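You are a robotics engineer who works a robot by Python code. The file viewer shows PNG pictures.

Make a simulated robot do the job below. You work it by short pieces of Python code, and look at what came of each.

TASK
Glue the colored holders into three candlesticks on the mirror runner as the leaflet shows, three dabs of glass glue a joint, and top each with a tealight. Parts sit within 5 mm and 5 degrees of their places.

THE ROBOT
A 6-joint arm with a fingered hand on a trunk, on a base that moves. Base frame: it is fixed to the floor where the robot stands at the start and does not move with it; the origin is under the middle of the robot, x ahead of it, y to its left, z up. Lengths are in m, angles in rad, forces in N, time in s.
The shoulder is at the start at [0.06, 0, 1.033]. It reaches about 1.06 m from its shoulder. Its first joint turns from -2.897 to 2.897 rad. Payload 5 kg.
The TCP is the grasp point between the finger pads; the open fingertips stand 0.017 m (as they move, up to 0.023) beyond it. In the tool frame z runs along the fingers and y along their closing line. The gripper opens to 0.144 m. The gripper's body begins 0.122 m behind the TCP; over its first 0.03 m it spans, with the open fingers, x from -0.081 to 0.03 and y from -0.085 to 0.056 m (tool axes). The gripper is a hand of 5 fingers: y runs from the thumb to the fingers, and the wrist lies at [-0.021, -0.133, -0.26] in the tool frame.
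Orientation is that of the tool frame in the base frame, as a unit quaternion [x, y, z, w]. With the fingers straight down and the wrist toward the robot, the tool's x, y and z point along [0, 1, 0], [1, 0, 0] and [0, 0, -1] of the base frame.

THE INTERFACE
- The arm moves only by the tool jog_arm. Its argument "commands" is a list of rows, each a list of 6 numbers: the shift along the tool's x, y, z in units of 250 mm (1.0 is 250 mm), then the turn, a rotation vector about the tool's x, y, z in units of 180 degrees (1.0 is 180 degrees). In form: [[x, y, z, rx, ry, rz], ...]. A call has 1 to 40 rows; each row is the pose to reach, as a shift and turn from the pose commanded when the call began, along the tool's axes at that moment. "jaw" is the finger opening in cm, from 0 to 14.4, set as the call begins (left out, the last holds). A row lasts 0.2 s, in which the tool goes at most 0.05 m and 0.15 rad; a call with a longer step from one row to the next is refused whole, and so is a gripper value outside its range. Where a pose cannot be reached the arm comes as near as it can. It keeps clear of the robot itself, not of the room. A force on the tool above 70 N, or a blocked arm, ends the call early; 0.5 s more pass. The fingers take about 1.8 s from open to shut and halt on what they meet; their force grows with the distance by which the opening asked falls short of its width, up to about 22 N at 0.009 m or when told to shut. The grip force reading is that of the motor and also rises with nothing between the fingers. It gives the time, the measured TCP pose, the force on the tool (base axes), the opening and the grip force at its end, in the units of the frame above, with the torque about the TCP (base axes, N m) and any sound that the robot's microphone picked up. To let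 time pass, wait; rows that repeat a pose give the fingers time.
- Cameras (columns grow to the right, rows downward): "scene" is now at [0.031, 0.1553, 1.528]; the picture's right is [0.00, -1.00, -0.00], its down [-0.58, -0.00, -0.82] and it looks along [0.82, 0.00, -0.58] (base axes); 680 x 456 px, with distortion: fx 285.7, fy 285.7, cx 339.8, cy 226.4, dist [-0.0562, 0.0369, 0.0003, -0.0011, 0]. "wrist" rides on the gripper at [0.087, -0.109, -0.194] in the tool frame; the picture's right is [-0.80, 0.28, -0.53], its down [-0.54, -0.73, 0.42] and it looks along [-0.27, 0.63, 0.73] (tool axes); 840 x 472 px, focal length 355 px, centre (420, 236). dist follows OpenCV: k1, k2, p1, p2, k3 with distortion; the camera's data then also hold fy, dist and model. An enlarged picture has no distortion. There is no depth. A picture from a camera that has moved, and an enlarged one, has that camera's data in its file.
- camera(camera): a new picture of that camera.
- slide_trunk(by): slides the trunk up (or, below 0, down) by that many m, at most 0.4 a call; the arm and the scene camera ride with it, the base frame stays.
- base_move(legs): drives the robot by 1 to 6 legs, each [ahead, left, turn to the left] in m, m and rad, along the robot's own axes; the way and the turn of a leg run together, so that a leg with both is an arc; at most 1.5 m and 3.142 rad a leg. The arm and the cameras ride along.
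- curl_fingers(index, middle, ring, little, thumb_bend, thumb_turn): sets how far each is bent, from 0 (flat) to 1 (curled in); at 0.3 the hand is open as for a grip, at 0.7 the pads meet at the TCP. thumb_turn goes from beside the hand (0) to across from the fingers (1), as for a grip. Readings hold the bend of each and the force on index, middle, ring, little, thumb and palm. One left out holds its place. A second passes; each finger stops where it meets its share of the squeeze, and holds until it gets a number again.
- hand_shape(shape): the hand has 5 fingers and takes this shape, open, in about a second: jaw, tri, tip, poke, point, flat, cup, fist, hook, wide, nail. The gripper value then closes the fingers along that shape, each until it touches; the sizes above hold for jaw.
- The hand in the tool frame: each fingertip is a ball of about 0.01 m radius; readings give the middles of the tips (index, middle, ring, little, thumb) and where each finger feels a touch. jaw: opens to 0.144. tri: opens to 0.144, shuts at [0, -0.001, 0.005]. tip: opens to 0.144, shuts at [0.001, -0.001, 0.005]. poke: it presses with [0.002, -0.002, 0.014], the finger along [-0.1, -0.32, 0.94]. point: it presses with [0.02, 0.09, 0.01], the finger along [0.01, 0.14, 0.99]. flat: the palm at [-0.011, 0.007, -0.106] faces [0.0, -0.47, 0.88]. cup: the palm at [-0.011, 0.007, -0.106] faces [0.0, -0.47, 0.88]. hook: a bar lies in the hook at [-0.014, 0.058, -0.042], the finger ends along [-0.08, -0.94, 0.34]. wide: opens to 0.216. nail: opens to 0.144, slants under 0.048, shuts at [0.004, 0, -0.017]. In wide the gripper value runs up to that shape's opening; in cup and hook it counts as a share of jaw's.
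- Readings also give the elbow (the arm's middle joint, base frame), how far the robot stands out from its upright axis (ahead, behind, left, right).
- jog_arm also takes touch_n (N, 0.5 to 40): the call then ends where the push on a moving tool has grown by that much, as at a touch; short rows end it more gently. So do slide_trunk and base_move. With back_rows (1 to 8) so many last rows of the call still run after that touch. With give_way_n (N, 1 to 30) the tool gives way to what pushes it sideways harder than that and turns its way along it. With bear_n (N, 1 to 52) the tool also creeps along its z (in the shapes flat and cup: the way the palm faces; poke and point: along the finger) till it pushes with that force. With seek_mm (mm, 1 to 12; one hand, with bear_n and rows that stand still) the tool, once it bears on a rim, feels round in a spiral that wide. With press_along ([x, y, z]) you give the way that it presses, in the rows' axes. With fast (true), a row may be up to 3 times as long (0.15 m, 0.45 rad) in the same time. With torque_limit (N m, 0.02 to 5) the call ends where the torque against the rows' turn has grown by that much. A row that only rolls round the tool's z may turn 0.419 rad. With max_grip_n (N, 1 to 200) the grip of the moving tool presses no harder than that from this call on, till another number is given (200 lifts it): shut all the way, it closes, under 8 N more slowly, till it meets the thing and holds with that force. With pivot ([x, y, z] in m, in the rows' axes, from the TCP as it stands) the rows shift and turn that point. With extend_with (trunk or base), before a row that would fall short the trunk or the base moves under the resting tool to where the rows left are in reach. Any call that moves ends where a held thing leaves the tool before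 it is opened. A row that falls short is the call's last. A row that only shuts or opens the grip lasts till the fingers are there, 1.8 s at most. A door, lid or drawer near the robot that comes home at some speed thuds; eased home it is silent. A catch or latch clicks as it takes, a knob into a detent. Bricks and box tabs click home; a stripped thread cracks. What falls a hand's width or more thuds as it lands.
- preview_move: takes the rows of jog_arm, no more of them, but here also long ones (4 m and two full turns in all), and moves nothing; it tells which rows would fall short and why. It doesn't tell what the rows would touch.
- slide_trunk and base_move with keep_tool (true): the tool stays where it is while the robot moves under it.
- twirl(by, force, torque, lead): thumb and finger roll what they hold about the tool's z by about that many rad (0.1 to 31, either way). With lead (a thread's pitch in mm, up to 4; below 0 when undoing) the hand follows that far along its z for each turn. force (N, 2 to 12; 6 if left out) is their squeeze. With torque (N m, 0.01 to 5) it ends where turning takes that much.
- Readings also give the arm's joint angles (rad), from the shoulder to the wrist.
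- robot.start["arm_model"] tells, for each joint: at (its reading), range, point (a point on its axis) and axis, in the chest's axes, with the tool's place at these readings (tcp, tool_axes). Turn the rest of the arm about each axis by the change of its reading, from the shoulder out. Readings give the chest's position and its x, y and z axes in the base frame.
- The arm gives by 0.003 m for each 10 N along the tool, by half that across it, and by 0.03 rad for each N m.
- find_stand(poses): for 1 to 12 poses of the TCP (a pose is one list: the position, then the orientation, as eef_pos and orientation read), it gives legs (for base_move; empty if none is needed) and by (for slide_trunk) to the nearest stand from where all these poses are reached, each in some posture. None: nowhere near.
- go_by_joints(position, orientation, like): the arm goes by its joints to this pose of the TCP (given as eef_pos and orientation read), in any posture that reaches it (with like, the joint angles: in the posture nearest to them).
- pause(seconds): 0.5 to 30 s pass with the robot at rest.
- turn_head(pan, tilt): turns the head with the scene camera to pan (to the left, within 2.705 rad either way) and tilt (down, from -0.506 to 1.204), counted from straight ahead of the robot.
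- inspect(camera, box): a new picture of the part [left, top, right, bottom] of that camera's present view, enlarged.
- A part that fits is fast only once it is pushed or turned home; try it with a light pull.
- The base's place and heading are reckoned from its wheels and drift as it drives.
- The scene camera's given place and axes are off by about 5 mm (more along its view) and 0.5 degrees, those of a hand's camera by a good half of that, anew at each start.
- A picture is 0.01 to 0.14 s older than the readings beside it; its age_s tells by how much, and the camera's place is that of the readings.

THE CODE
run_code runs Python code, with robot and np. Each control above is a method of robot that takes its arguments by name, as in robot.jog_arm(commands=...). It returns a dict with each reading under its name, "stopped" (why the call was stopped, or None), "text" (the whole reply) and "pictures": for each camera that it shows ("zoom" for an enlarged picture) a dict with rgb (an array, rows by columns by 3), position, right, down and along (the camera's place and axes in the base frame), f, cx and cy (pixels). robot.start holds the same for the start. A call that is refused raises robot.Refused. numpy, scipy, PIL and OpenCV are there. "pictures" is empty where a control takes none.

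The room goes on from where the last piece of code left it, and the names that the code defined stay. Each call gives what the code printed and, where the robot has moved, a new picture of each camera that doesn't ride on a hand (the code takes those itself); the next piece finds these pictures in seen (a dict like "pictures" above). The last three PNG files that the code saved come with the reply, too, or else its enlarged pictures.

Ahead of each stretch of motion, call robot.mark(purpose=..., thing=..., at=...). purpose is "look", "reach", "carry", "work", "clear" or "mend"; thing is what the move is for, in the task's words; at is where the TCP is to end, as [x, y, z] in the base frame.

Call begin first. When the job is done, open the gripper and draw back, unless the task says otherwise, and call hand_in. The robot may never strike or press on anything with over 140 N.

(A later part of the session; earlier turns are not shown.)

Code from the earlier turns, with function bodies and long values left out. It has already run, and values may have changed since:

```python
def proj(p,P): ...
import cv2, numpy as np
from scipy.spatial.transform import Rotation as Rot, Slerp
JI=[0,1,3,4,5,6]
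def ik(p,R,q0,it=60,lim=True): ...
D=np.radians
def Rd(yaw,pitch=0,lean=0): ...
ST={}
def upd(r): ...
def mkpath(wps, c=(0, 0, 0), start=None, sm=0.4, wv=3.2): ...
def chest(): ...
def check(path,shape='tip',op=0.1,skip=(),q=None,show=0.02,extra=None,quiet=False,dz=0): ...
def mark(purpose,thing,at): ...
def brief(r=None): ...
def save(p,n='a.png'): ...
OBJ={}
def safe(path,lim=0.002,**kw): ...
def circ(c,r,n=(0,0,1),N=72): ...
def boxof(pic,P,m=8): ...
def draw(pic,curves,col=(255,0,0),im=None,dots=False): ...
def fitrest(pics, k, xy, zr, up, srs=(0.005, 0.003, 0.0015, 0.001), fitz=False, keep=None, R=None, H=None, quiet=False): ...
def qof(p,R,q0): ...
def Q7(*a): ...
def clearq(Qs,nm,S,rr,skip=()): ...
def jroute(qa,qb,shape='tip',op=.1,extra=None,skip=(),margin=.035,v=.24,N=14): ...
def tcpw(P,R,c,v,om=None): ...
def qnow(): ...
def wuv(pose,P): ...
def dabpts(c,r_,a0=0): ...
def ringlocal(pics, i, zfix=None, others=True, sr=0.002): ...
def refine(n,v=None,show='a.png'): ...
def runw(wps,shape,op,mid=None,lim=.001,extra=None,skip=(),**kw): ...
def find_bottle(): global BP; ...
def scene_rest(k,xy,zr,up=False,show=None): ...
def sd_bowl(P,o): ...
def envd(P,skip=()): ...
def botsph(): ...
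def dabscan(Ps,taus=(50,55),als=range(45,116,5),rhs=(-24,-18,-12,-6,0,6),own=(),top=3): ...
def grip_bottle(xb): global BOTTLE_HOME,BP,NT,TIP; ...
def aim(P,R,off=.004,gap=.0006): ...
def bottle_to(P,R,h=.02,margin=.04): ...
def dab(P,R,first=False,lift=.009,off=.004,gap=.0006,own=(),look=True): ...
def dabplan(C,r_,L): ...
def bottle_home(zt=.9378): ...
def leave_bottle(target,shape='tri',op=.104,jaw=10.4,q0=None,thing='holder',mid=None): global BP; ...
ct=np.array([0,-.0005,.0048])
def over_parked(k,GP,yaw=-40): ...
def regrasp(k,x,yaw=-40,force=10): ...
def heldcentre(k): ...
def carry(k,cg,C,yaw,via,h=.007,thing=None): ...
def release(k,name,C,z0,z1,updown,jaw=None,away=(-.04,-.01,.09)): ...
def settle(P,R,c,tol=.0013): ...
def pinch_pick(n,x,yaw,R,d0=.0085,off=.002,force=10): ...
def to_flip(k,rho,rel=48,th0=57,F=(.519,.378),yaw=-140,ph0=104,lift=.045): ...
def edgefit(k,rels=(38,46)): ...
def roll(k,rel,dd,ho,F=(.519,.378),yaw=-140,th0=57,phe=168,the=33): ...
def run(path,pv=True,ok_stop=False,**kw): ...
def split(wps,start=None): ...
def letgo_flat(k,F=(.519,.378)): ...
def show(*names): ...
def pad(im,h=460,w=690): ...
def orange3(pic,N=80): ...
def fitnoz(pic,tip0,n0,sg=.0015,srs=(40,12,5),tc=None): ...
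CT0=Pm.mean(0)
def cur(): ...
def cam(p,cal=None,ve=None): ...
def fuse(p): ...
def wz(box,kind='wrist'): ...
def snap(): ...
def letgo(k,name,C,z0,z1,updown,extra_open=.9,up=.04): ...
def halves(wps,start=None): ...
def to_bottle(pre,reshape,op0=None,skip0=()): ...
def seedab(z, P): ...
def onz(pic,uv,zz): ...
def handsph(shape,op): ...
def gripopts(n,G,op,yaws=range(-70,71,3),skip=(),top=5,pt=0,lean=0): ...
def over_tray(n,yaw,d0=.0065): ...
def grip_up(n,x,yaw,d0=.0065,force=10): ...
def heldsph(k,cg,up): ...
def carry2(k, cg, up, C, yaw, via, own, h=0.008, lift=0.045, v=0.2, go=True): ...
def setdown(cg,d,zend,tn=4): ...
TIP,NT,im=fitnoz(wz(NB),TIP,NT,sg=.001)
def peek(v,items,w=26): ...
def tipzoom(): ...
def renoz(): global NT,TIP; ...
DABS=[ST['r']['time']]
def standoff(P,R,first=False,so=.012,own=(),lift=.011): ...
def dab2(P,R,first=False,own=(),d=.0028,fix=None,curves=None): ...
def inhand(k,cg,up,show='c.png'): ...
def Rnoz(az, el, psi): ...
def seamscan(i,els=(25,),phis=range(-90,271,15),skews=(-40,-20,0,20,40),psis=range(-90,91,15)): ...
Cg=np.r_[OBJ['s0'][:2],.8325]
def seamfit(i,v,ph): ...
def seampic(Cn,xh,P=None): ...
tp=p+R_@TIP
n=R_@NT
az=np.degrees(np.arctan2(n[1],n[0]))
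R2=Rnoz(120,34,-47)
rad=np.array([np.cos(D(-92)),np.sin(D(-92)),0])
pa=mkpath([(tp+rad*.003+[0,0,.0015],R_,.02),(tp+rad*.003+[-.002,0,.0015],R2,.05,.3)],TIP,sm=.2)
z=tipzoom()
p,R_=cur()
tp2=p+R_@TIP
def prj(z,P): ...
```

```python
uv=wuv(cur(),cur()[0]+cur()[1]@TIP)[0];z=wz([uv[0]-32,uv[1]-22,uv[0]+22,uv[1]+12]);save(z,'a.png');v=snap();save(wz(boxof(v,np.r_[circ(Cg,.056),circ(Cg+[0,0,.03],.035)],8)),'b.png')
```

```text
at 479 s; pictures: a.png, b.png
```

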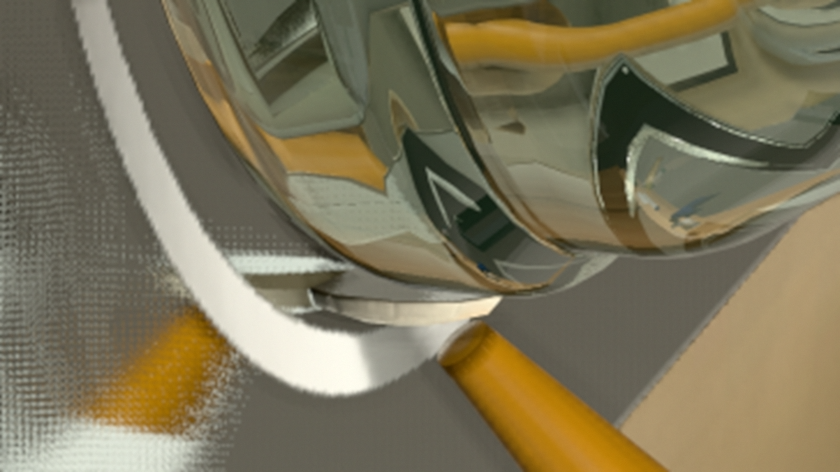

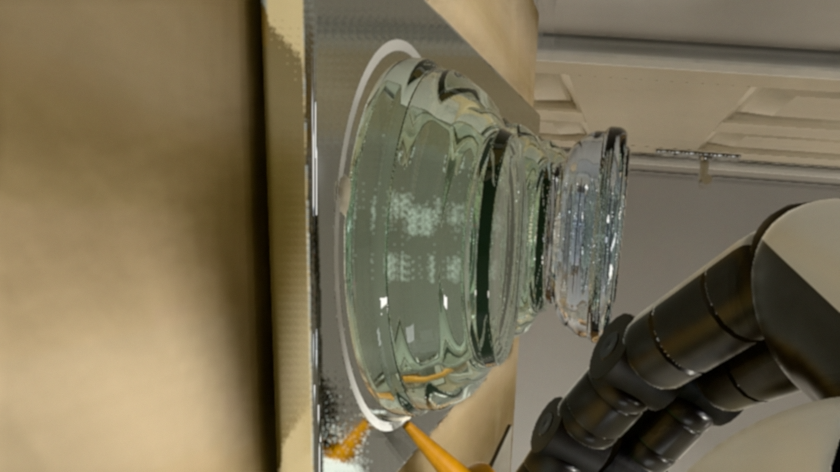

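```python
Cg=np.array([.657,.4585,.8333]);ph=-117;rad=np.array([np.cos(D(ph)),np.sin(D(ph)),0]);R2=Rnoz(115,33.5,-50);n=R2@NT
E_=Cg+rad*.0462+[0,0,.001];p,R_=cur();tp=p+R_@TIP
pa=mkpath([(tp-R_@NT*.005+[0,0,.001],R_,.04),(E_-n*.010,R2,.04,.3)],TIP,sm=.2);check(pa+[(E_-R2@TIP,R2)],'tri',.03,extra=botsph()[3:],show=.02)
run(pa);upd(robot.jog_arm(commands=[[0]*6]*3,jaw=0,max_grip_n=10));brief();renoz()
v=snap();Cn,xh=seamfit(0,v,ph);z,a=seampic(Cn,xh);save(a,'a.png');save(z,'b.png');p,R_=cur();tp2=p+R_@TIP
print('tip px',prj(z,tp2),'1mm up',prj(z,tp2+[0,0,.001])-prj(z,tp2),'1mm +w',prj(z,tp2+[0,.001,0])-prj(z,tp2),'1mm +u',prj(z,tp2+[.001,0,0])-prj(z,tp2))
```

```text
rows 4 ikerr 0.0002 maxdq 0.31 q_end [-0.25  1.68  0.2  -2.04  2.43  0.05] |q6|min 2.13 {'mirror': (0.0199, 'held', 3), 'trayrim': (0.0166, 'cam', 3), 'b2': (0.0114, 'cam', 3), 's0': (0.0197, 'iDIP', 3)}
t 480.6 tcp [0.6625 0.3596 0.8819] pinch [0.6623 0.3585 0.8737] F [-0.3641  0.1934  0.3   ] M [0.0052 0.0357 0.02  ] open 0.026 ff [5.1, 4.7, 0.0, 0.0, 9.9, 0.0] tips [0.0115 0.0218 0.0049] [ 0.0012 -0.0265  0.0047] q [-0.251  1.501  0.532 -1.92   2.306  0.271]
  > mean force: [-0.12, 0.06, -0.8]
  > touch: [[0.0126, 0.0151, 0.0041], [-0.0115, 0.0143, 0.0058], -, -, [0.0005, -0.0169, 0.0042]]
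nozzle tip [ 0.0653 -0.0002 -0.0251] e 23.6 side 0.6 n 80 rms 0.34 world [0.6394 0.4105 0.8396]
ring 0 [0.6571 0.4579 0.8342] shift mm [-0.7  0.1  0.9] n [(0, 48)]
rest [0.649  0.4578 0.8342] n [55] rms 0.57
tip height 5.4 hit r 41.9 angle -108 ray 9.8
tip px [398.9 276.5] 1mm up [14.4  1.3] 1mm +w [  0.1 -13.9] 1mm +u [ 3.8 -4.4]
at 481 s; pictures: scene, a.png, b.png
```

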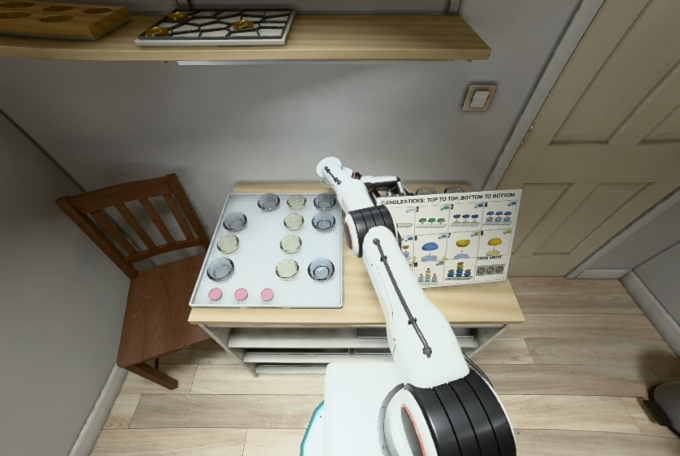

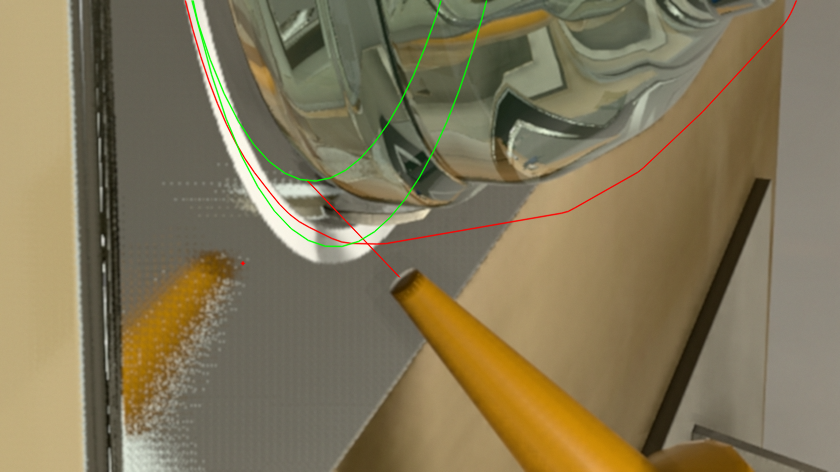

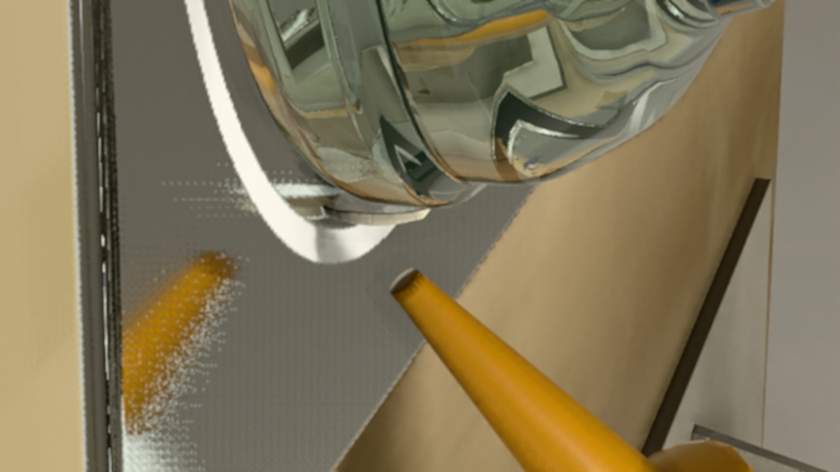

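```python
p,R_=cur();d=np.array([-.0004,.0067,-.0057]);pa=[(p+d*.55,R_),(p+d,R_)];check(pa,'tri',.03,extra=botsph()[3:],show=.02)
run(pa,touch_n=3,ok_stop=True);brief();z=tipzoom();save(z,'a.png')
upd(robot.pause(seconds=1.2));brief();z=tipzoom();save(z,'b.png')
```

```text
rows 2 ikerr 0.0000 maxdq 0.11 q_end [-0.25  1.62  0.32 -2.    2.38  0.13] |q6|min 2.34 {'mirror': (0.0196, 'held', 1), 'trayrim': (0.0156, 'cam', 1), 'b2': (0.0118, 'cam', 1)}
t 481.4 tcp [0.6616 0.3652 0.875 ] pinch [0.6619 0.364  0.8672] F [-0.1934 -0.3641 -0.1   ] M [ 0.0007 -0.0141  0.01  ] open 0.0259 ff [5.1, 4.8, 0.0, 0.0, 9.8, 0.0] tips [0.0115 0.0218 0.0049] [ 0.0001 -0.0256  0.0052] q [-0.25   1.599  0.361 -1.979  2.367  0.161]
  > touch: [[0.0116, 0.0141, 0.0041], [-0.0126, 0.0146, 0.0059], -, -, [0.0, -0.0166, 0.0041]]
t 482.6 tcp [0.6617 0.3652 0.8753] pinch [0.662  0.3639 0.8675] F [ 0.6023  0.6688 -0.7   ] M [-0.006  -0.0216 -0.01  ] open 0.0261 ff [5.1, 4.9, 0.0, 0.1, 9.9, 0.1] tips [0.0115 0.0218 0.0049] [ 0.0001 -0.0256  0.0052] q [-0.25   1.599  0.363 -1.981  2.367  0.161]
  > mean force: [0.16, 0.18, -0.55]
  > touch: [[0.0117, 0.0149, 0.0034], [-0.0121, 0.0155, 0.0056], -, -, [0.0001, -0.0165, 0.0027]]
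at 483 s; pictures: scene, a.png, b.png
```

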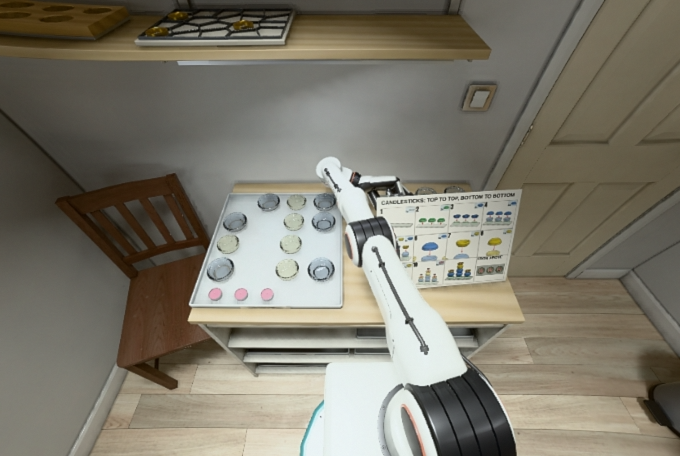

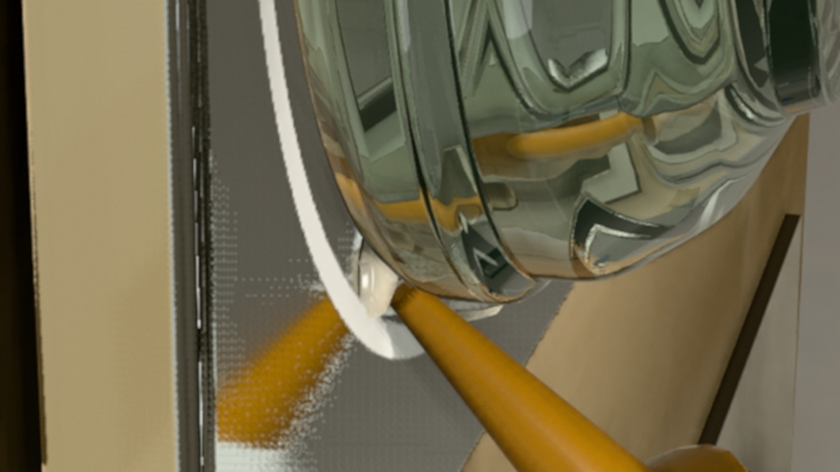

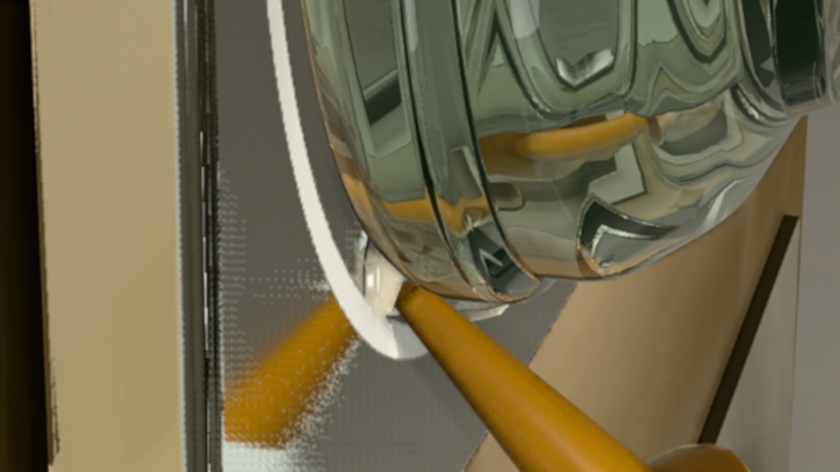

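```python
uv=wuv(cur(),cur()[0]+cur()[1]@TIP)[0];z=wz([uv[0]-20,uv[1]-12,uv[0]+20,uv[1]+14]);save(z,'a.png')
```

```text
at 483 s; pictures: a.png
```

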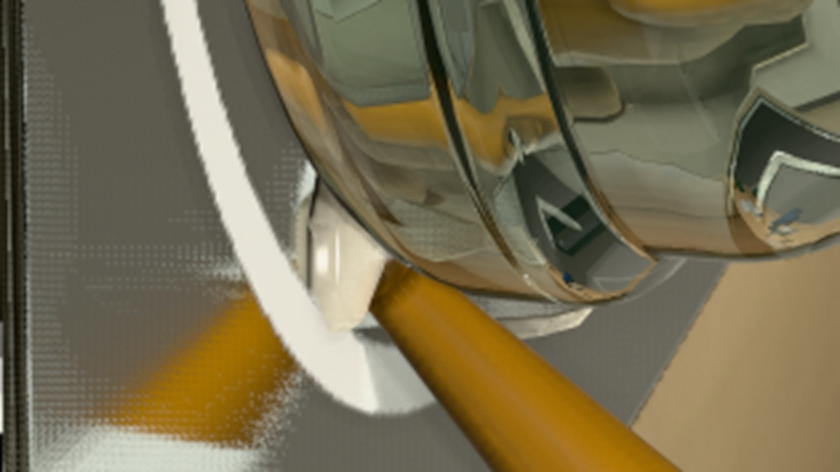

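```python
code='''
def nozscan(Ps,own,azs=range(120,240,10),els=(40,45,50),psis=range(-60,31,10),q0=None,minq3=.6):
    nm,S,rr=handsph('tri',.03);ex=np.array(botsph());S2=np.r_[S,ex[2:,:3]];rr2=np.r_[rr,ex[2:,3]];Cc,Rc=chest();out=[]
    for az in azs:
        for el in els:
            for ps in psis:
                R=Rnoz(az,el,ps);Qs=[]
                if min((d-rr2).min() for d in envd(S2@R.T+Ps[0]-R@TIP,('glue',)).values())<.003: continue
                for P in Ps:
                    q,e=ik(Rc.T@(P-R@TIP-Cc),Rc.T@R,Q7(.1,1.1,1.1,-1.5,.9,0) if not Qs else Qs[-1],it=25)
                    if e>1e-3 or q[3]<minq3 or q[5]<.4: break
                    Qs.append(q)
                else:
                    cl=min(float(clearq(Qs,nm,S2,rr2,('glue',)+tuple(own)).min()),float(clearq(Qs,nm,S,rr,('glue',)).min()))
                    cv=R@(CT0-TIP);out.append((round(cl,4),az,el,ps,int(np.degrees(np.arcsin(cv[2]/np.linalg.norm(cv)))),int(np.degrees(np.arctan2(cv[1],cv[0]))%360),np.round(Qs[0][JI],1).tolist()))
    return sorted(out,reverse=True)
'''
open('/workdir/lib47.py','w').write(code);exec(code)
OBJ['s0'][:2]=[.6578,.4575];C=np.array([.6578,.4575,.8622])
oo=nozscan(dabpts(C,.016,90),('s0',))
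for o in oo[:14]: print(o)
```

```text
(0.0223, 230, 50, 10, 14, 220, [-0.2, 1.1, 1.2, -1.9, 1.1, 0.1])
(0.0203, 230, 50, 20, 12, 211, [-0.2, 1.3, 0.9, -1.8, 1.3, -0.3])
(0.0194, 230, 45, 10, 19, 220, [-0.2, 1.1, 1.2, -1.8, 1.0, -0.0])
(0.0178, 220, 50, 10, 14, 210, [-0.2, 1.2, 1.0, -1.8, 1.3, -0.1])
(0.0178, 220, 50, 0, 14, 220, [-0.2, 1.1, 1.3, -2.0, 1.1, 0.2])
(0.0177, 230, 45, 20, 17, 211, [-0.2, 1.3, 0.9, -1.7, 1.3, -0.4])
(0.0168, 230, 40, 10, 24, 220, [-0.2, 1.1, 1.2, -1.7, 1.0, -0.2])
(0.0152, 230, 40, 20, 22, 210, [-0.2, 1.3, 0.8, -1.6, 1.2, -0.5])
(0.0142, 220, 45, 10, 19, 210, [-0.2, 1.2, 1.0, -1.7, 1.2, -0.2])
(0.0142, 220, 45, 0, 19, 220, [-0.2, 1.1, 1.2, -1.8, 1.0, 0.1])
(0.0142, 210, 50, -10, 14, 219, [-0.2, 1.1, 1.3, -2.0, 1.1, 0.3])
(0.0134, 210, 50, 0, 14, 210, [-0.2, 1.2, 1.0, -1.8, 1.3, 0.0])
(0.0117, 200, 50, -20, 12, 218, [-0.2, 1.1, 1.4, -2.1, 1.1, 0.5])
(0.0105, 190, 50, -30, 10, 217, [-0.2, 1.1, 1.4, -2.1, 1.2, 0.6])
at 483 s; pictures: none, as the robot has not moved
```

```python
code='''
def noz_to(P,R,pre,margin=.03,so=.013,q0=None,own=(),**kw):
    n=R@NT;h1=tcpw(P-n*so+[0,0,.035],R,TIP,.16);h2=tcpw(P-n*so,R,TIP,.07)
    qa=qof(pre[-1][0],pre[-1][1],qnow());qb=qof(h1[0],h1[1],Q7(.1,1.1,1.1,-1.5,.9,0) if q0 is None else q0)
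    wps=list(pre)+jroute(qa,qb,'tri',.03,extra=botsph(),margin=margin)+[h2]
    mark('carry','glass glue bottle',h2[0]);return runw(wps,'tri',.03,extra=botsph()[1:],**kw)
def up_bottle():
    p0,R0=cur();return [(p0+[0,-.005,.06],R0,.14)]
def dab3(P,R,d=.0028,fix=None,curves=None,move=True,own=()):
    if move: standoff(P,R,False,own=own)
    upd(robot.jog_arm(commands=[[0]*6]*3,jaw=0,max_grip_n=10));renoz()
    if fix: P=fix(P)
    p,R_=cur();n=R_@NT
    pa=mkpath([(P-n*.007,R_,.03),(P-n*d,R_,.014)],TIP,sm=.1);run(pa+[pa[-1]]*2,pv=False);DABS.append(ST['r']['time'])
    z=tipzoom();p,R_=cur();print('t',DABS[-1],'tip-P',((p+R_@TIP-P)*1000).round(1),'F',ST['r'].get('mean force'));s=seedab(z,P)
    return draw(z,(curves or [])+[P,np.array([p+R_@TIP,p+R_@(TIP+NT*.006)])]),s,P
'''
open('/workdir/lib48.py','w').write(code);exec(code)
R=Rnoz(230,45,10);Ps=dabpts(C,.016,90);p0,R0=cur()
pre=[(p0-R0@NT*.01+[0,0,.006],R0,.05),(p0-R0@NT*.01+[0,0,.06],R0,.12)]
noz_to(Ps[0],R,pre,jaw=0,max_grip_n=4);brief();renoz()
v=snap();z=wz(boxof(v,np.r_[circ(C-[0,0,.03],.056),circ(C,.035)],8));Cn=ringlocal([z],0)
xh,im=fitrest([z],'g',Cn[:2],Cn[2],False,srs=(.003,.0015,.001));print('green-ring mm',(xh-Cn)*1000)
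save(draw(z,[circ(Cn,.0489),circ(C,.0294)],col=(0,255,0),im=im[0]),'a.png');save(z,'b.png')
```

```text
rows 19 ikerr 0.0000 maxdq 0.13 q_end [-0.2   1.12  1.17 -1.8   1.03 -0.07] |q6|min 1.03 {'mirror': (0.0179, 'held', 0), 'b2': (0.0189, 'cam', 0), 's0': (0.0182, 'held', 0)}
t 486.8 tcp [0.6934 0.5191 0.923 ] pinch [0.6984 0.515  0.9183] F [ 0.5797 -0.2529 -0.7   ] M [ 0.0156 -0.0275 -0.01  ] open 0.0258 ff [2.5, 2.7, 0.1, 0.0, 5.1, 0.0] tips [0.0115 0.0218 0.0049] [ 0.0001 -0.0256  0.0052] q [-0.197  1.11   1.182 -1.806  1.028 -0.065]
  > touch: [[0.0111, 0.0143, 0.0046], [-0.0119, 0.0143, 0.0064], -, -, [0.0001, -0.0166, 0.0037]]
nozzle tip [ 0.0641 -0.0011 -0.027 ] e 25.5 side 0.0 n 80 rms 0.26 world [0.6635 0.4798 0.8737]
ring 0 [0.6579 0.4572 0.8337] shift mm [ 0.1 -0.6  0.4] n [(0, 48), (1, 9), (2, 0)]
rest [0.6567 0.4574 0.8336] n [115] rms 0.77
green-ring mm [-1.15    0.1719 -0.1729]
at 487 s; pictures: scene, a.png, b.png
```

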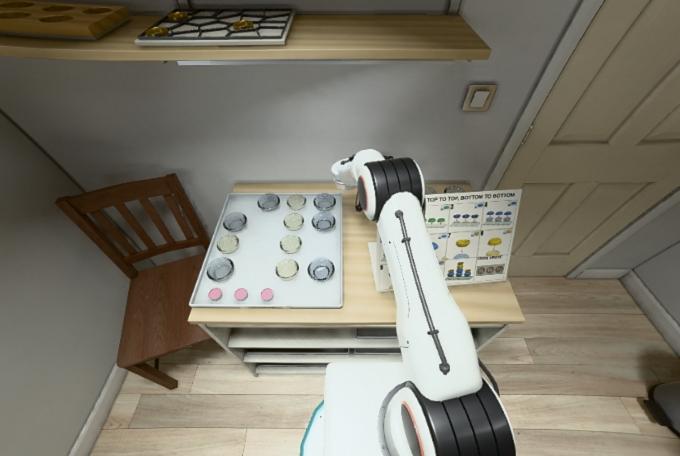

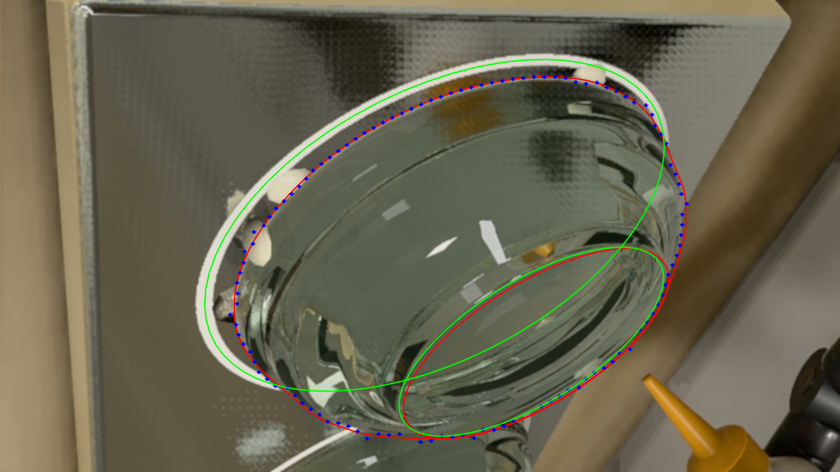

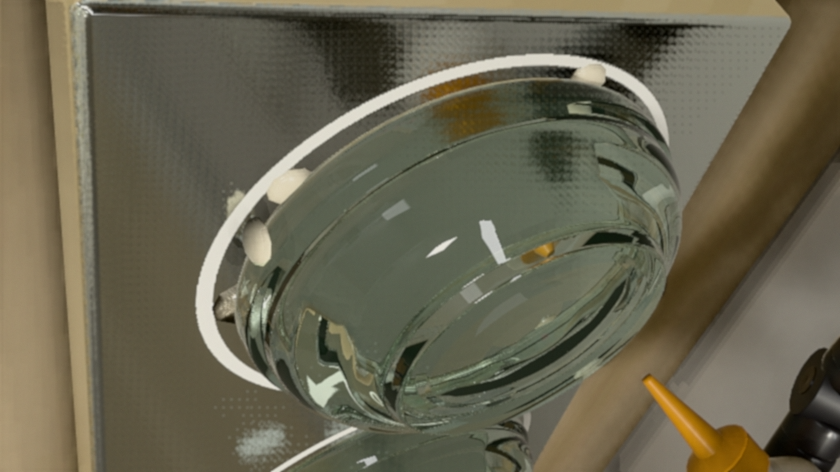

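```python
DABS=[];mark('work','glass glue, dabs on the left green holder',Ps[0]-R@TIP);ims=[]
for i,P in enumerate(Ps):
    im,s,_=dab3(P,R,move=i>0,own=('s0',),curves=[circ(C,.0294)]);ims.append(cv2.resize(im,(560,315)))
    if s is None: break
v=snap();ims.append(cv2.resize(wz(boxof(v,circ(C,.04),8))['rgb'],(560,315)))
while len(ims)<4: ims.append(ims[0]*0)
save(np.vstack([np.hstack(ims[:2]),np.hstack(ims[2:])]),'a.png')
```

```text
nozzle tip [ 0.0642  0.0004 -0.0273] e 25.7 side 0.6 n 80 rms 0.28 world [0.6629 0.4808 0.873 ]
t 488.6 tip-P [0.1 0.5 1.5] F [-0.15, -0.24, -0.73]
  dab seen, area 4585 off mm [0.3 0.1 0. ]
nozzle tip [ 0.0638 -0.0003 -0.0274] e 25.7 side 0.1 n 80 rms 0.28 world [0.6506 0.4571 0.8705]
t 491.7 tip-P [1.2 0.3 3.1] F [-0.31, -0.27, -0.85]
  dab seen, area 4832 off mm [ 1.4 -0.   0. ]
nozzle tip [ 0.0642 -0.0002 -0.0268] e 25.3 side 0.3 n 80 rms 0.27 world [0.6779 0.4555 0.8678]
t 494.8 tip-P [1.9 4.3 3.5] F [0.34, 0.15, -0.9]
  no dab seen
at 495 s; pictures: scene, a.png
```

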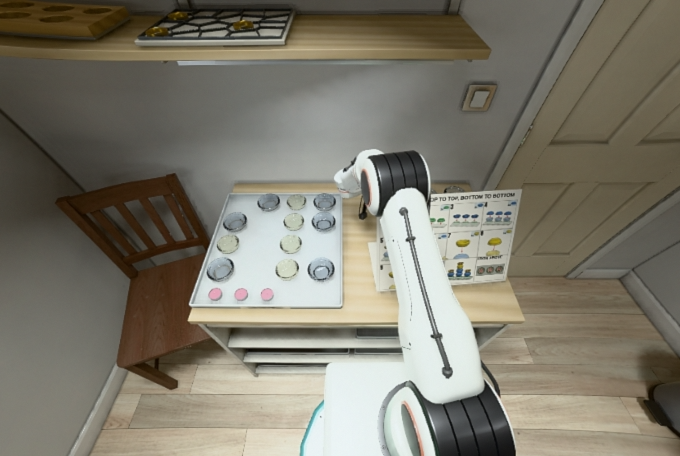

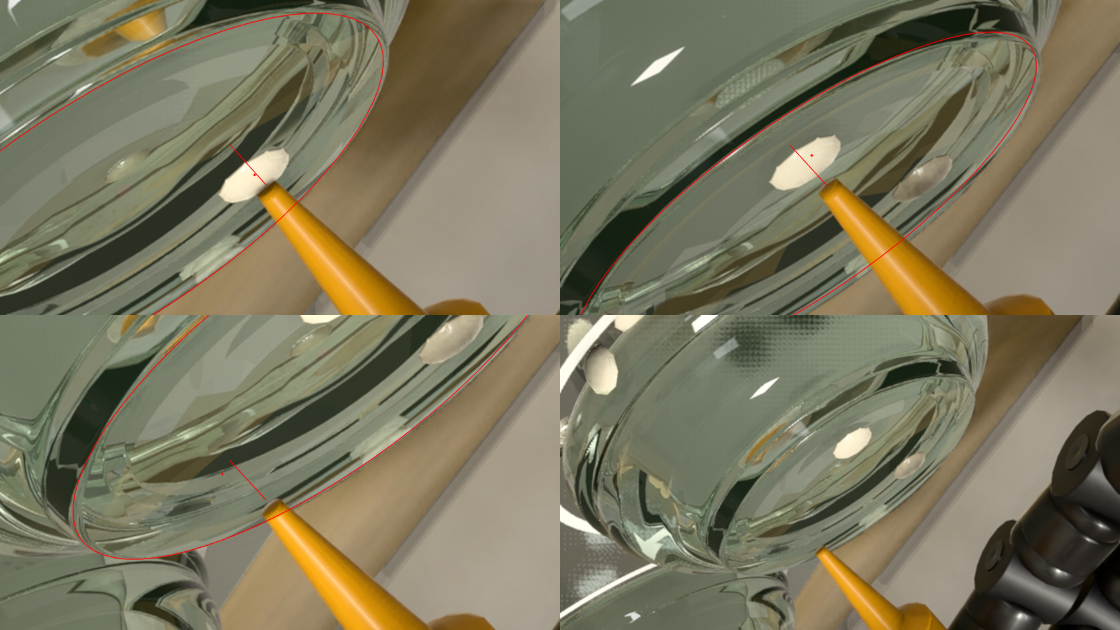

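```python
code='''
def nudge(P,d=.002):
    p,R_=cur();e=P-R_@NT*d-(p+R_@TIP);run([(p+e,R_)]*3,pv=False);DABS[-1]=ST['r']['time']
    z=tipzoom();p,R_=cur();print('t',DABS[-1],'tip-P',((p+R_@TIP-P)*1000).round(1));s=seedab(z,P)
    return draw(z,[P,np.array([p+R_@TIP,p+R_@(TIP+NT*.006)])]),s
'''
open('/workdir/lib49.py','w').write(code);exec(code)
im,s=nudge(Ps[2]);save(im,'a.png');v=snap();save(wz(boxof(v,circ(C,.04),8)),'b.png')
```

```text
t 495.5 tip-P [1.  1.3 1.4]
  dab seen, area 4799 off mm [-0.3 -0.2  0. ]
at 496 s; pictures: scene, a.png, b.png
```

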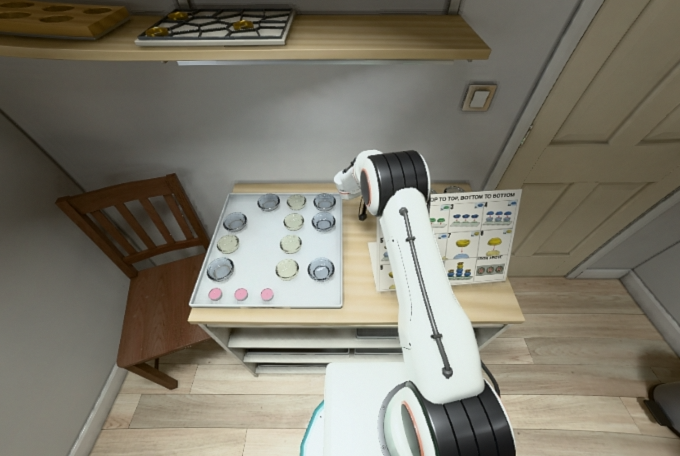

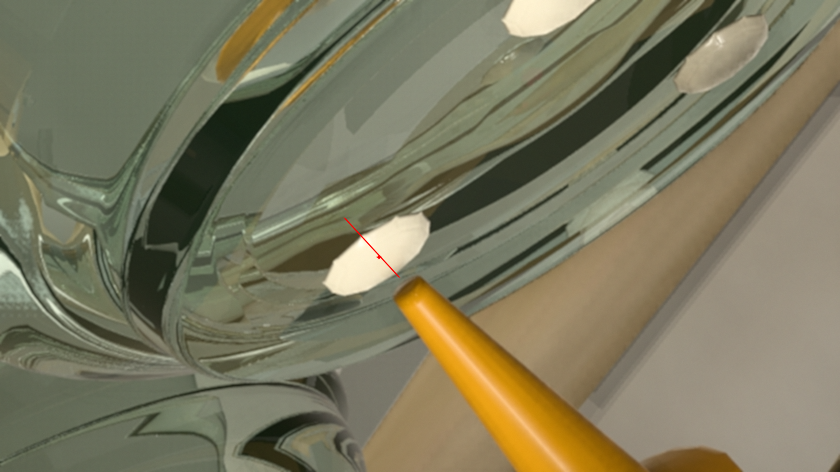

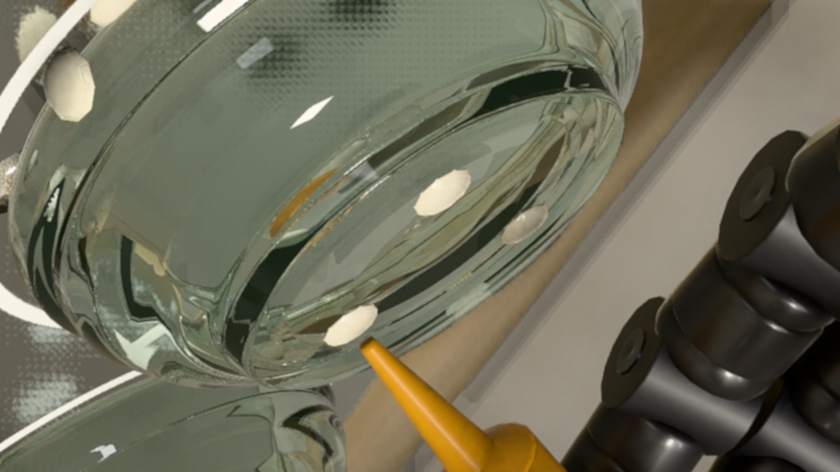

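```python
bottle_home();leave_bottle(over_tray('b8',-37),op=.0966,jaw=9.7,thing='blue holder',q0=Q7(-.6,.6,2,-1.3,.8,2.1));brief()
x=refine('b8')
```

```text
stop: stopped in row 5: the force on the tool changed by as much a
bottle tip [0.3802 0.085  0.9377] t 504.2
rows 45 ikerr 0.0000 maxdq 0.14 q_end [-0.73  0.42  2.19 -1.32  0.85  2.07] |q6|min 0.75 {'glue': (0.0111, 'ttip', 39)}
t 516.3 tcp [0.3816 0.166  0.8889] pinch [0.3758 0.1692 0.8847] F [-0.3046  0.4089 -0.7   ] M [ 0.0134  0.0149 -0.01  ] open 0.0953 ff [0.0, 0.1, 0.0, 0.1, 0.0, 0.1] tips [0.0131 0.0581 0.0047] [ 0.0001 -0.06    0.0038] q [-0.728  0.419  2.187 -1.328  0.85   2.08 ]
rest [0.3837 0.1632 0.8562] n [77] rms 0.39
shift mm [ 2.  -2.2  2.6]
at 516 s; pictures: scene, a.png
```

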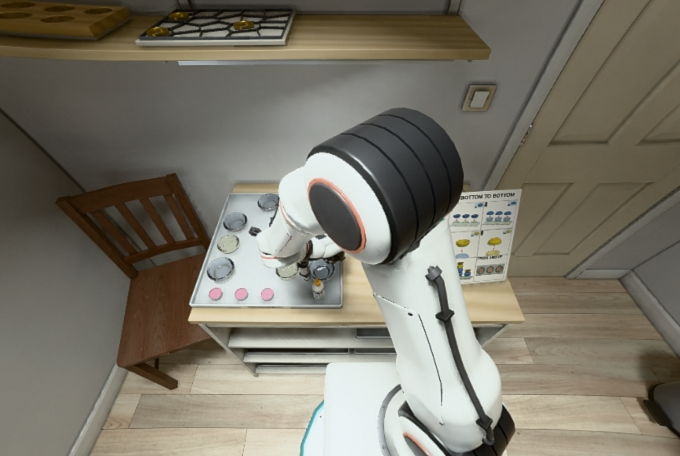

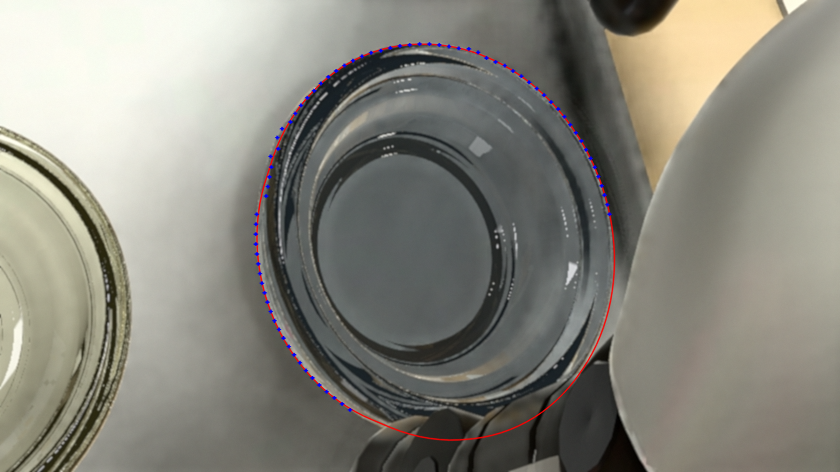

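```python
code='''
def hovercheck(k,cg,i,C,up=True):
    v=snap();p,R=cur();c=p+R@cg;print('held by model',c,'since first dab %.1f'%(ST['r']['time']-DABS[0]))
    G0=np.r_[C[:2],.8328];z=wz(boxof(v,np.r_[circ(G0,.056),circ(c,.046)],8));Cn=ringlocal([z],i)
    xh,im=fitrest([z],k,c[:2],c[2],up,srs=(.002,.001));cp=cam(z)['position'];C2=cp+(Cn-cp)*(cp[2]-.8333)/(cp[2]-Cn[2])
    print('ring at true height',C2,'held-ring mm: seen',((xh-C2)*1000).round(1)[:2],'model',((c-C2)*1000).round(1)[:2])
    save(draw(z,[circ(Cn,.0489)],col=(255,255,0),im=im[0]),'a.png');return (xh+c)/2,C2,z
'''
open('/workdir/lib50.py','w').write(code);exec(code)
x[:2]+=[.0007,.0002]
cg=grip_up('b8',x,-37);cg=inhand('b',cg,True)
C=np.array([.6595,.4565,.8895])
carry2('b',cg,True,C,-40,[(.41,.29,.93),(.48,.41,.93),(.60,.452,.925)],'s0');brief()
h,C2,z=hovercheck('b',cg,0,C)
```

```text
rows 5 ikerr 0.0000 maxdq 0.04 q_end [-0.73  0.5   2.18 -1.4   0.81  2.2 ] |q6|min 0.81 {'trayrim': (0.0069, 'mtip', 4), 'glue': (0.0059, 'thenar', 4)}
t 519.2 tcp [0.386  0.1645 0.8519] pinch [0.3804 0.167  0.8465] F [-0.2677 -0.2972  0.5   ] M [ 0.0074 -0.0067  0.01  ] open 0.0786 ff [4.1, 3.9, 0.0, 0.0, 8.1, 0.0] tips [0.0122 0.0491 0.0064] [-0.0002 -0.052   0.0044] q [-0.726  0.504  2.182 -1.398  0.815  2.201]
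  > mean force: [0.07, 0.15, -0.14]
  > touch: [[0.0116, 0.041, 0.0063], [-0.0099, 0.0405, 0.0047], -, -, [0.0021, -0.0418, 0.0041]]
cg model [-0.     -0.0017 -0.0019] seen [-0.0005 -0.0007 -0.0019] touch y -2.4999999999997247e-05
rows 12 ikerr 0.0000 maxdq 0.18 q_end [-0.04  0.74  1.52 -1.06  0.64  1.28] |q6|min 0.64 {'s0': (0.0275, 'held', 11), 'glue': (0.0257, 'tMCP', 0)}
rows 3 ikerr 0.0000 maxdq 0.03 q_end [-0.01  0.78  1.51 -1.09  0.6   1.32] |q6|min 0.60 {'s1b': (0.0189, 'mtip', 2)}
t 524.0 tcp [0.6594 0.4571 0.8948] pinch [0.6538 0.4603 0.8899] F [-0.2155  0.0595 -1.3   ] M [-0.0282 -0.0015  0.    ] open 0.0781 ff [4.6, 4.4, 0.0, 0.1, 9.0, 0.0] tips [0.013  0.0497 0.0054] [-0.0002 -0.052   0.0044] q [-0.017  0.775  1.522 -1.1    0.597  1.328]
  > touch: [[0.0123, 0.0409, 0.0062], [-0.0101, 0.04, 0.0056], -, -, [0.0029, -0.0438, 0.0044]]
held by model [0.6587 0.4561 0.8968] since first dab 35.4
ring 0 [0.6589 0.456  0.8352] shift mm [ 1.1 -1.8  1.9] n [(0, 42), (1, 0), (2, 0)]
rest [0.6582 0.457  0.8968] n [46] rms 0.67
ring at true height [0.6599 0.4562 0.8333] held-ring mm: seen [-1.7  0.8] model [-1.1 -0.1]
at 524 s; pictures: scene, c.png, a.png
```

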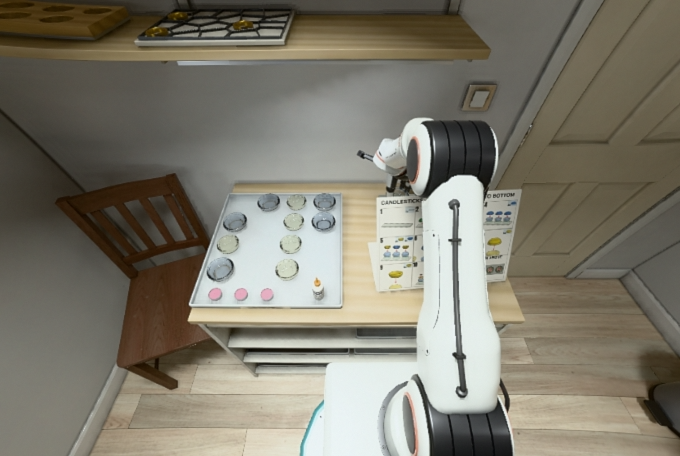

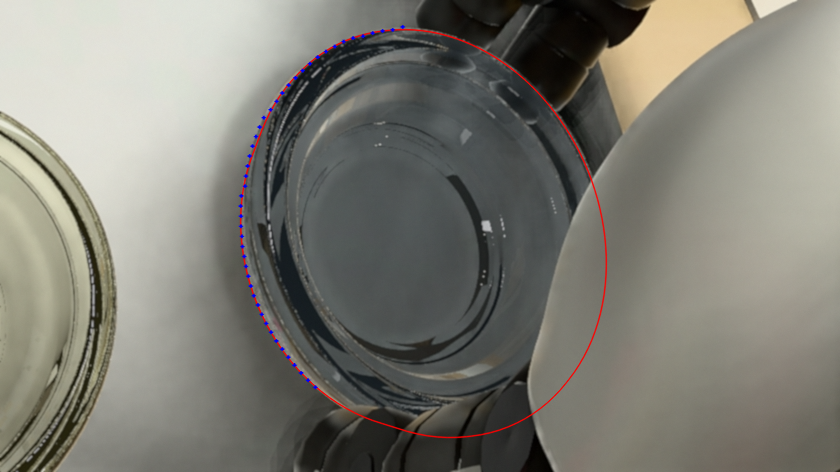

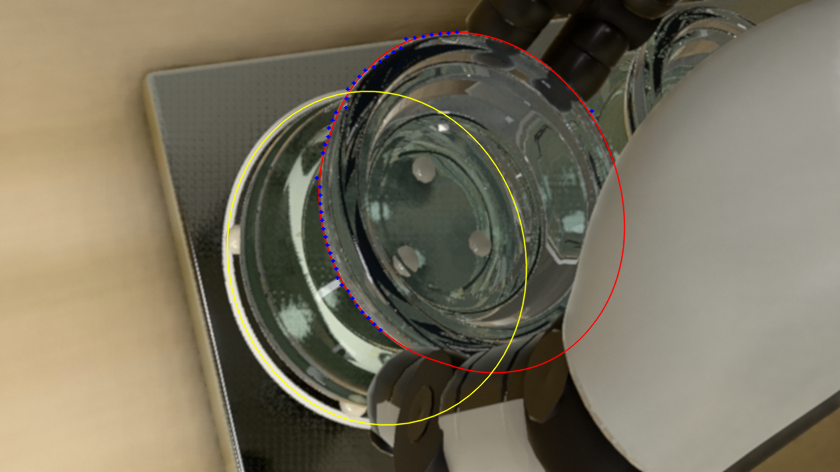

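```python
c,v=setdown(cg,[0.0005,-.0003],.889)
save(wz(boxof(v,circ(np.r_[c[:2],.863],.034),4)),'b.png');h,C2,z=hovercheck('b',cg,0,C)
```

```text
stop: stopped in row 5: the force on the tool changed by as much a
t 525.5 tcp [0.6598 0.4549 0.887 ] pinch [0.6537 0.4574 0.8814] F [ 0.1412  0.0074 -0.3   ] M [ 0.0699  0.0178 -0.01  ] open 0.078 ff [4.9, 4.7, 0.0, 0.0, 8.9, 0.1] tips [0.0127 0.048  0.0067] [-0.0002 -0.052   0.0044] q [-0.017  0.785  1.524 -1.119  0.588  1.356]
  > touch: [[0.0116, 0.0403, 0.0064], [-0.0101, 0.04, 0.0051], -, -, [0.0025, -0.0438, 0.0044]]
  > stopped in row 5: the force on the tool changed by as much as was asked; the commanded pose now lies on the row's line, as far along as the tool got
held by model [0.659  0.4544 0.8888] since first dab 36.9
held by model [0.659  0.4544 0.8888] since first dab 36.9
ring 0 [0.6593 0.4561 0.833 ] shift mm [ 1.5 -1.7 -0.3] n [(0, 10), (1, 0), (2, 0)]
rest [0.6588 0.4548 0.8888] n [46] rms 0.65
ring at true height [0.6592 0.4561 0.8333] held-ring mm: seen [-0.4 -1.3] model [-0.1 -1.7]
at 526 s; pictures: scene, b.png, a.png
```

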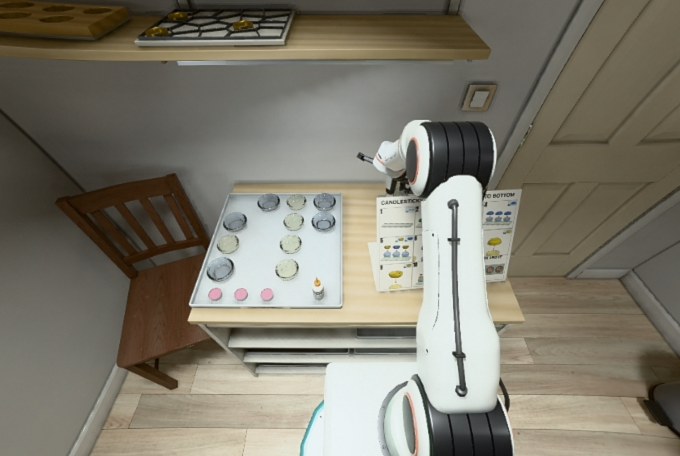

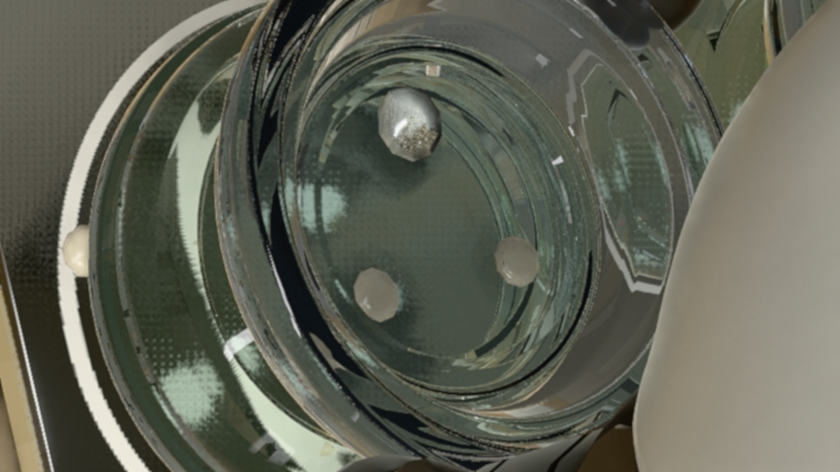

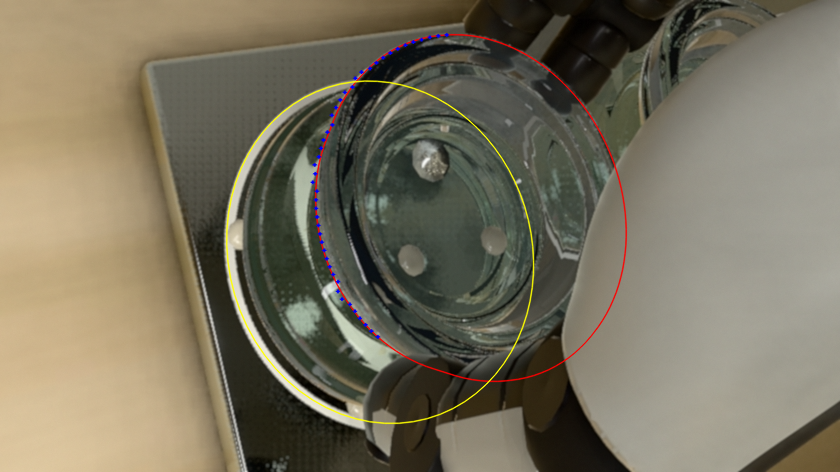

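```python
code='''
def twist(cg,deg=8,d=(0,0),dz=.0016,tilt=(0,0),hold=3):
    p,R=cur();c0=p+R@cg;R2=Rot.from_rotvec(np.r_[D(tilt[0]),D(tilt[1]),0]).as_matrix()@Rot.from_euler('z',D(deg)).as_matrix()@R
    pa=mkpath([(c0+np.r_[d,-dz],R2,.02,.25)],cg,sm=.1);run(pa+[pa[-1]]*hold,pv=False);brief()
'''
open('/workdir/lib51.py','w').write(code);exec(code)
mark('work','blue holder, seat it flat',cur()[0]);print(cur()[1][:,2])
twist(cg,-8,(0,.0012),tilt=(.7,0))
v=snap();save(wz(boxof(v,circ(np.r_[c[:2],.863],.034),4)),'b.png');h,C2,z=hovercheck('b',cg,0,C)
```

```text
[ 0.0078  0.0052 -1.    ]
t 527.0 tcp [0.659  0.4569 0.8856] pinch [0.6534 0.4603 0.8801] F [-0.4611 -0.6614  2.6   ] M [-0.0319  0.0691  0.13  ] open 0.0777 ff [5.4, 4.0, 0.1, 0.2, 10.6, 0.1] tips [0.0127 0.048  0.0067] [-0.0002 -0.052   0.0044] q [-0.04   0.812  1.484 -1.147  0.703  1.452]
  > mean force: [-0.91, -0.7, 1.91]
  > touch: [[0.0119, 0.0408, 0.0062], [-0.0103, 0.0398, 0.0045], -, -, [0.0018, -0.0441, 0.0043]]
held by model [0.6588 0.456  0.8883] since first dab 38.4
ring 0 [0.6587 0.4553 0.8342] shift mm [ 0.9 -2.5  0.9] n [(0, 38), (1, 0), (2, 0)]
rest [0.6586 0.4568 0.8883] n [46] rms 0.64
ring at true height [0.6592 0.4553 0.8333] held-ring mm: seen [-0.6  1.4] model [-0.4  0.7]
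at 527 s; pictures: scene, b.png, a.png
```

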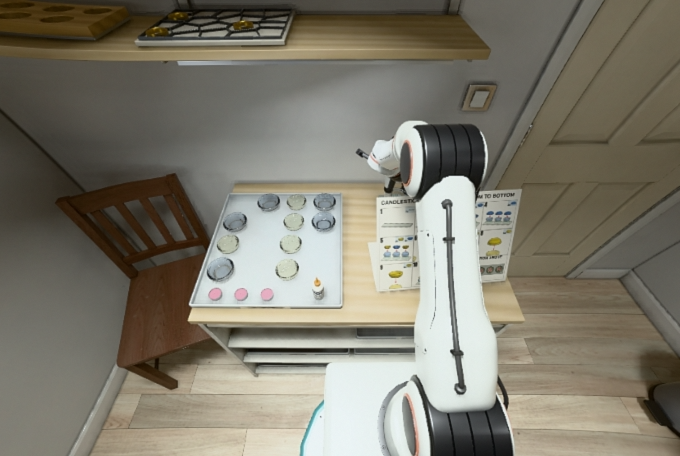

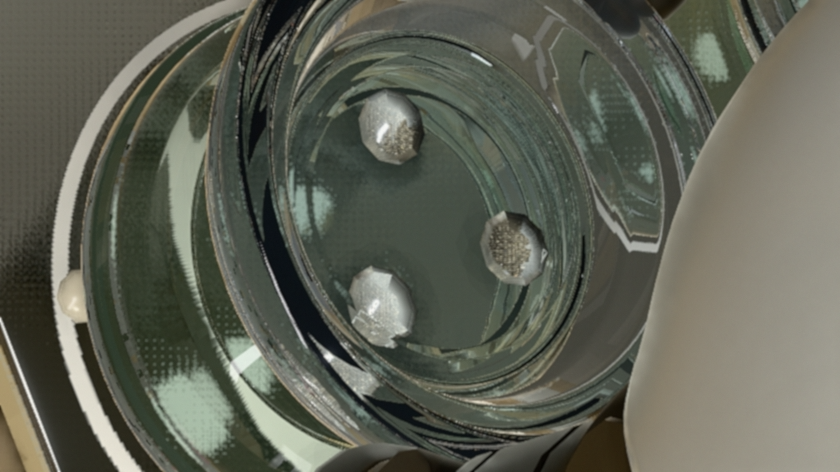

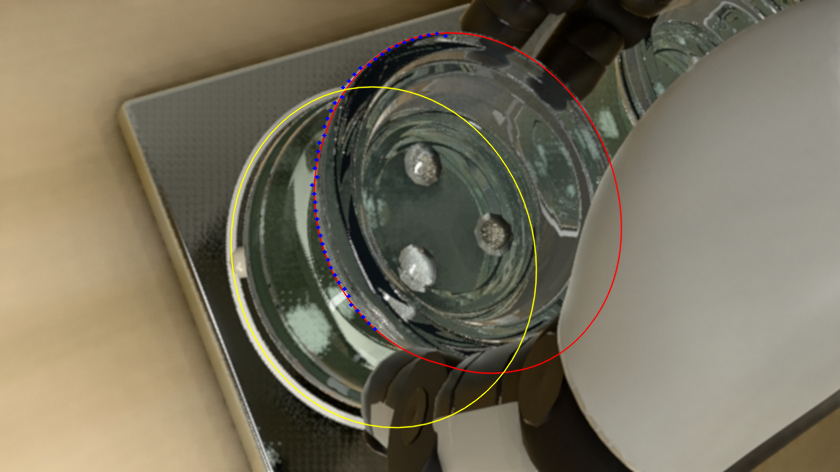

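```python
pre=letgo('b','s0b',[.6587,.4562],.862,.890,1);TJ={'s0b':527.0}
v=snap();save(wz(boxof(v,circ(np.r_[c[:2],.863],.034),4)),'b.png')
Rp=Rd(-40);G=np.array([.770,.4598,.889-.0068]);mark('reach','middle candlestick, light pull on its mirror joint',G)
p0,R0=cur();pa=mkpath([(p0+R0@ct+[0,0,.042],R0,.09),(G+[0,0,.042],Rp,.15),(G+[0,0,.03],Rp,.08)],ct);safe(pa[1:],shape='tri',op=.0966,lim=.002);run(pa);brief()
v=snap();z=wz(boxof(v,np.r_[circ([.77,.46,.833],.056),circ([.77,.46,.889],.046)],8));x,im=fitrest([z],'b',G[:2],.889,True,srs=(.003,.0015,.001),fitz=True);save(im[0],'a.png');print(ringlocal([z],1))
```

```text
open 0.0955 [0.0, 0.0, 0.0, 0.0, 0.1, 0.0]
rows 8 ikerr 0.0000 maxdq 0.10 q_end [ 0.17  0.77  1.47 -0.91  0.52  1.04] |q6|min 0.52 {'s1b': (0.0142, 'mtip', 0), 's0b': (0.0066, 'ttip', 0)}
t 530.9 tcp [0.7699 0.461  0.9161] pinch [0.7643 0.463  0.9102] F [ 0.6018 -0.6766  0.2   ] M [-0.0007  0.0141  0.02  ] open 0.0955 ff [0.0, 0.1, 0.0, 0.0, 0.0, 0.1] tips [0.0117 0.0565 0.0066] [-0.0005 -0.0605  0.0052] q [ 0.166  0.773  1.456 -0.899  0.531  1.019]
rest [0.765  0.4583 0.8945] n [75] rms 0.75
ring 1 [0.7701 0.4592 0.8345] shift mm [ 0.6 -2.3  1.2] n [(0, 12), (1, 42), (2, 6)]
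[0.7701 0.4592 0.8345]
at 531 s; pictures: scene, b.png, a.png
```

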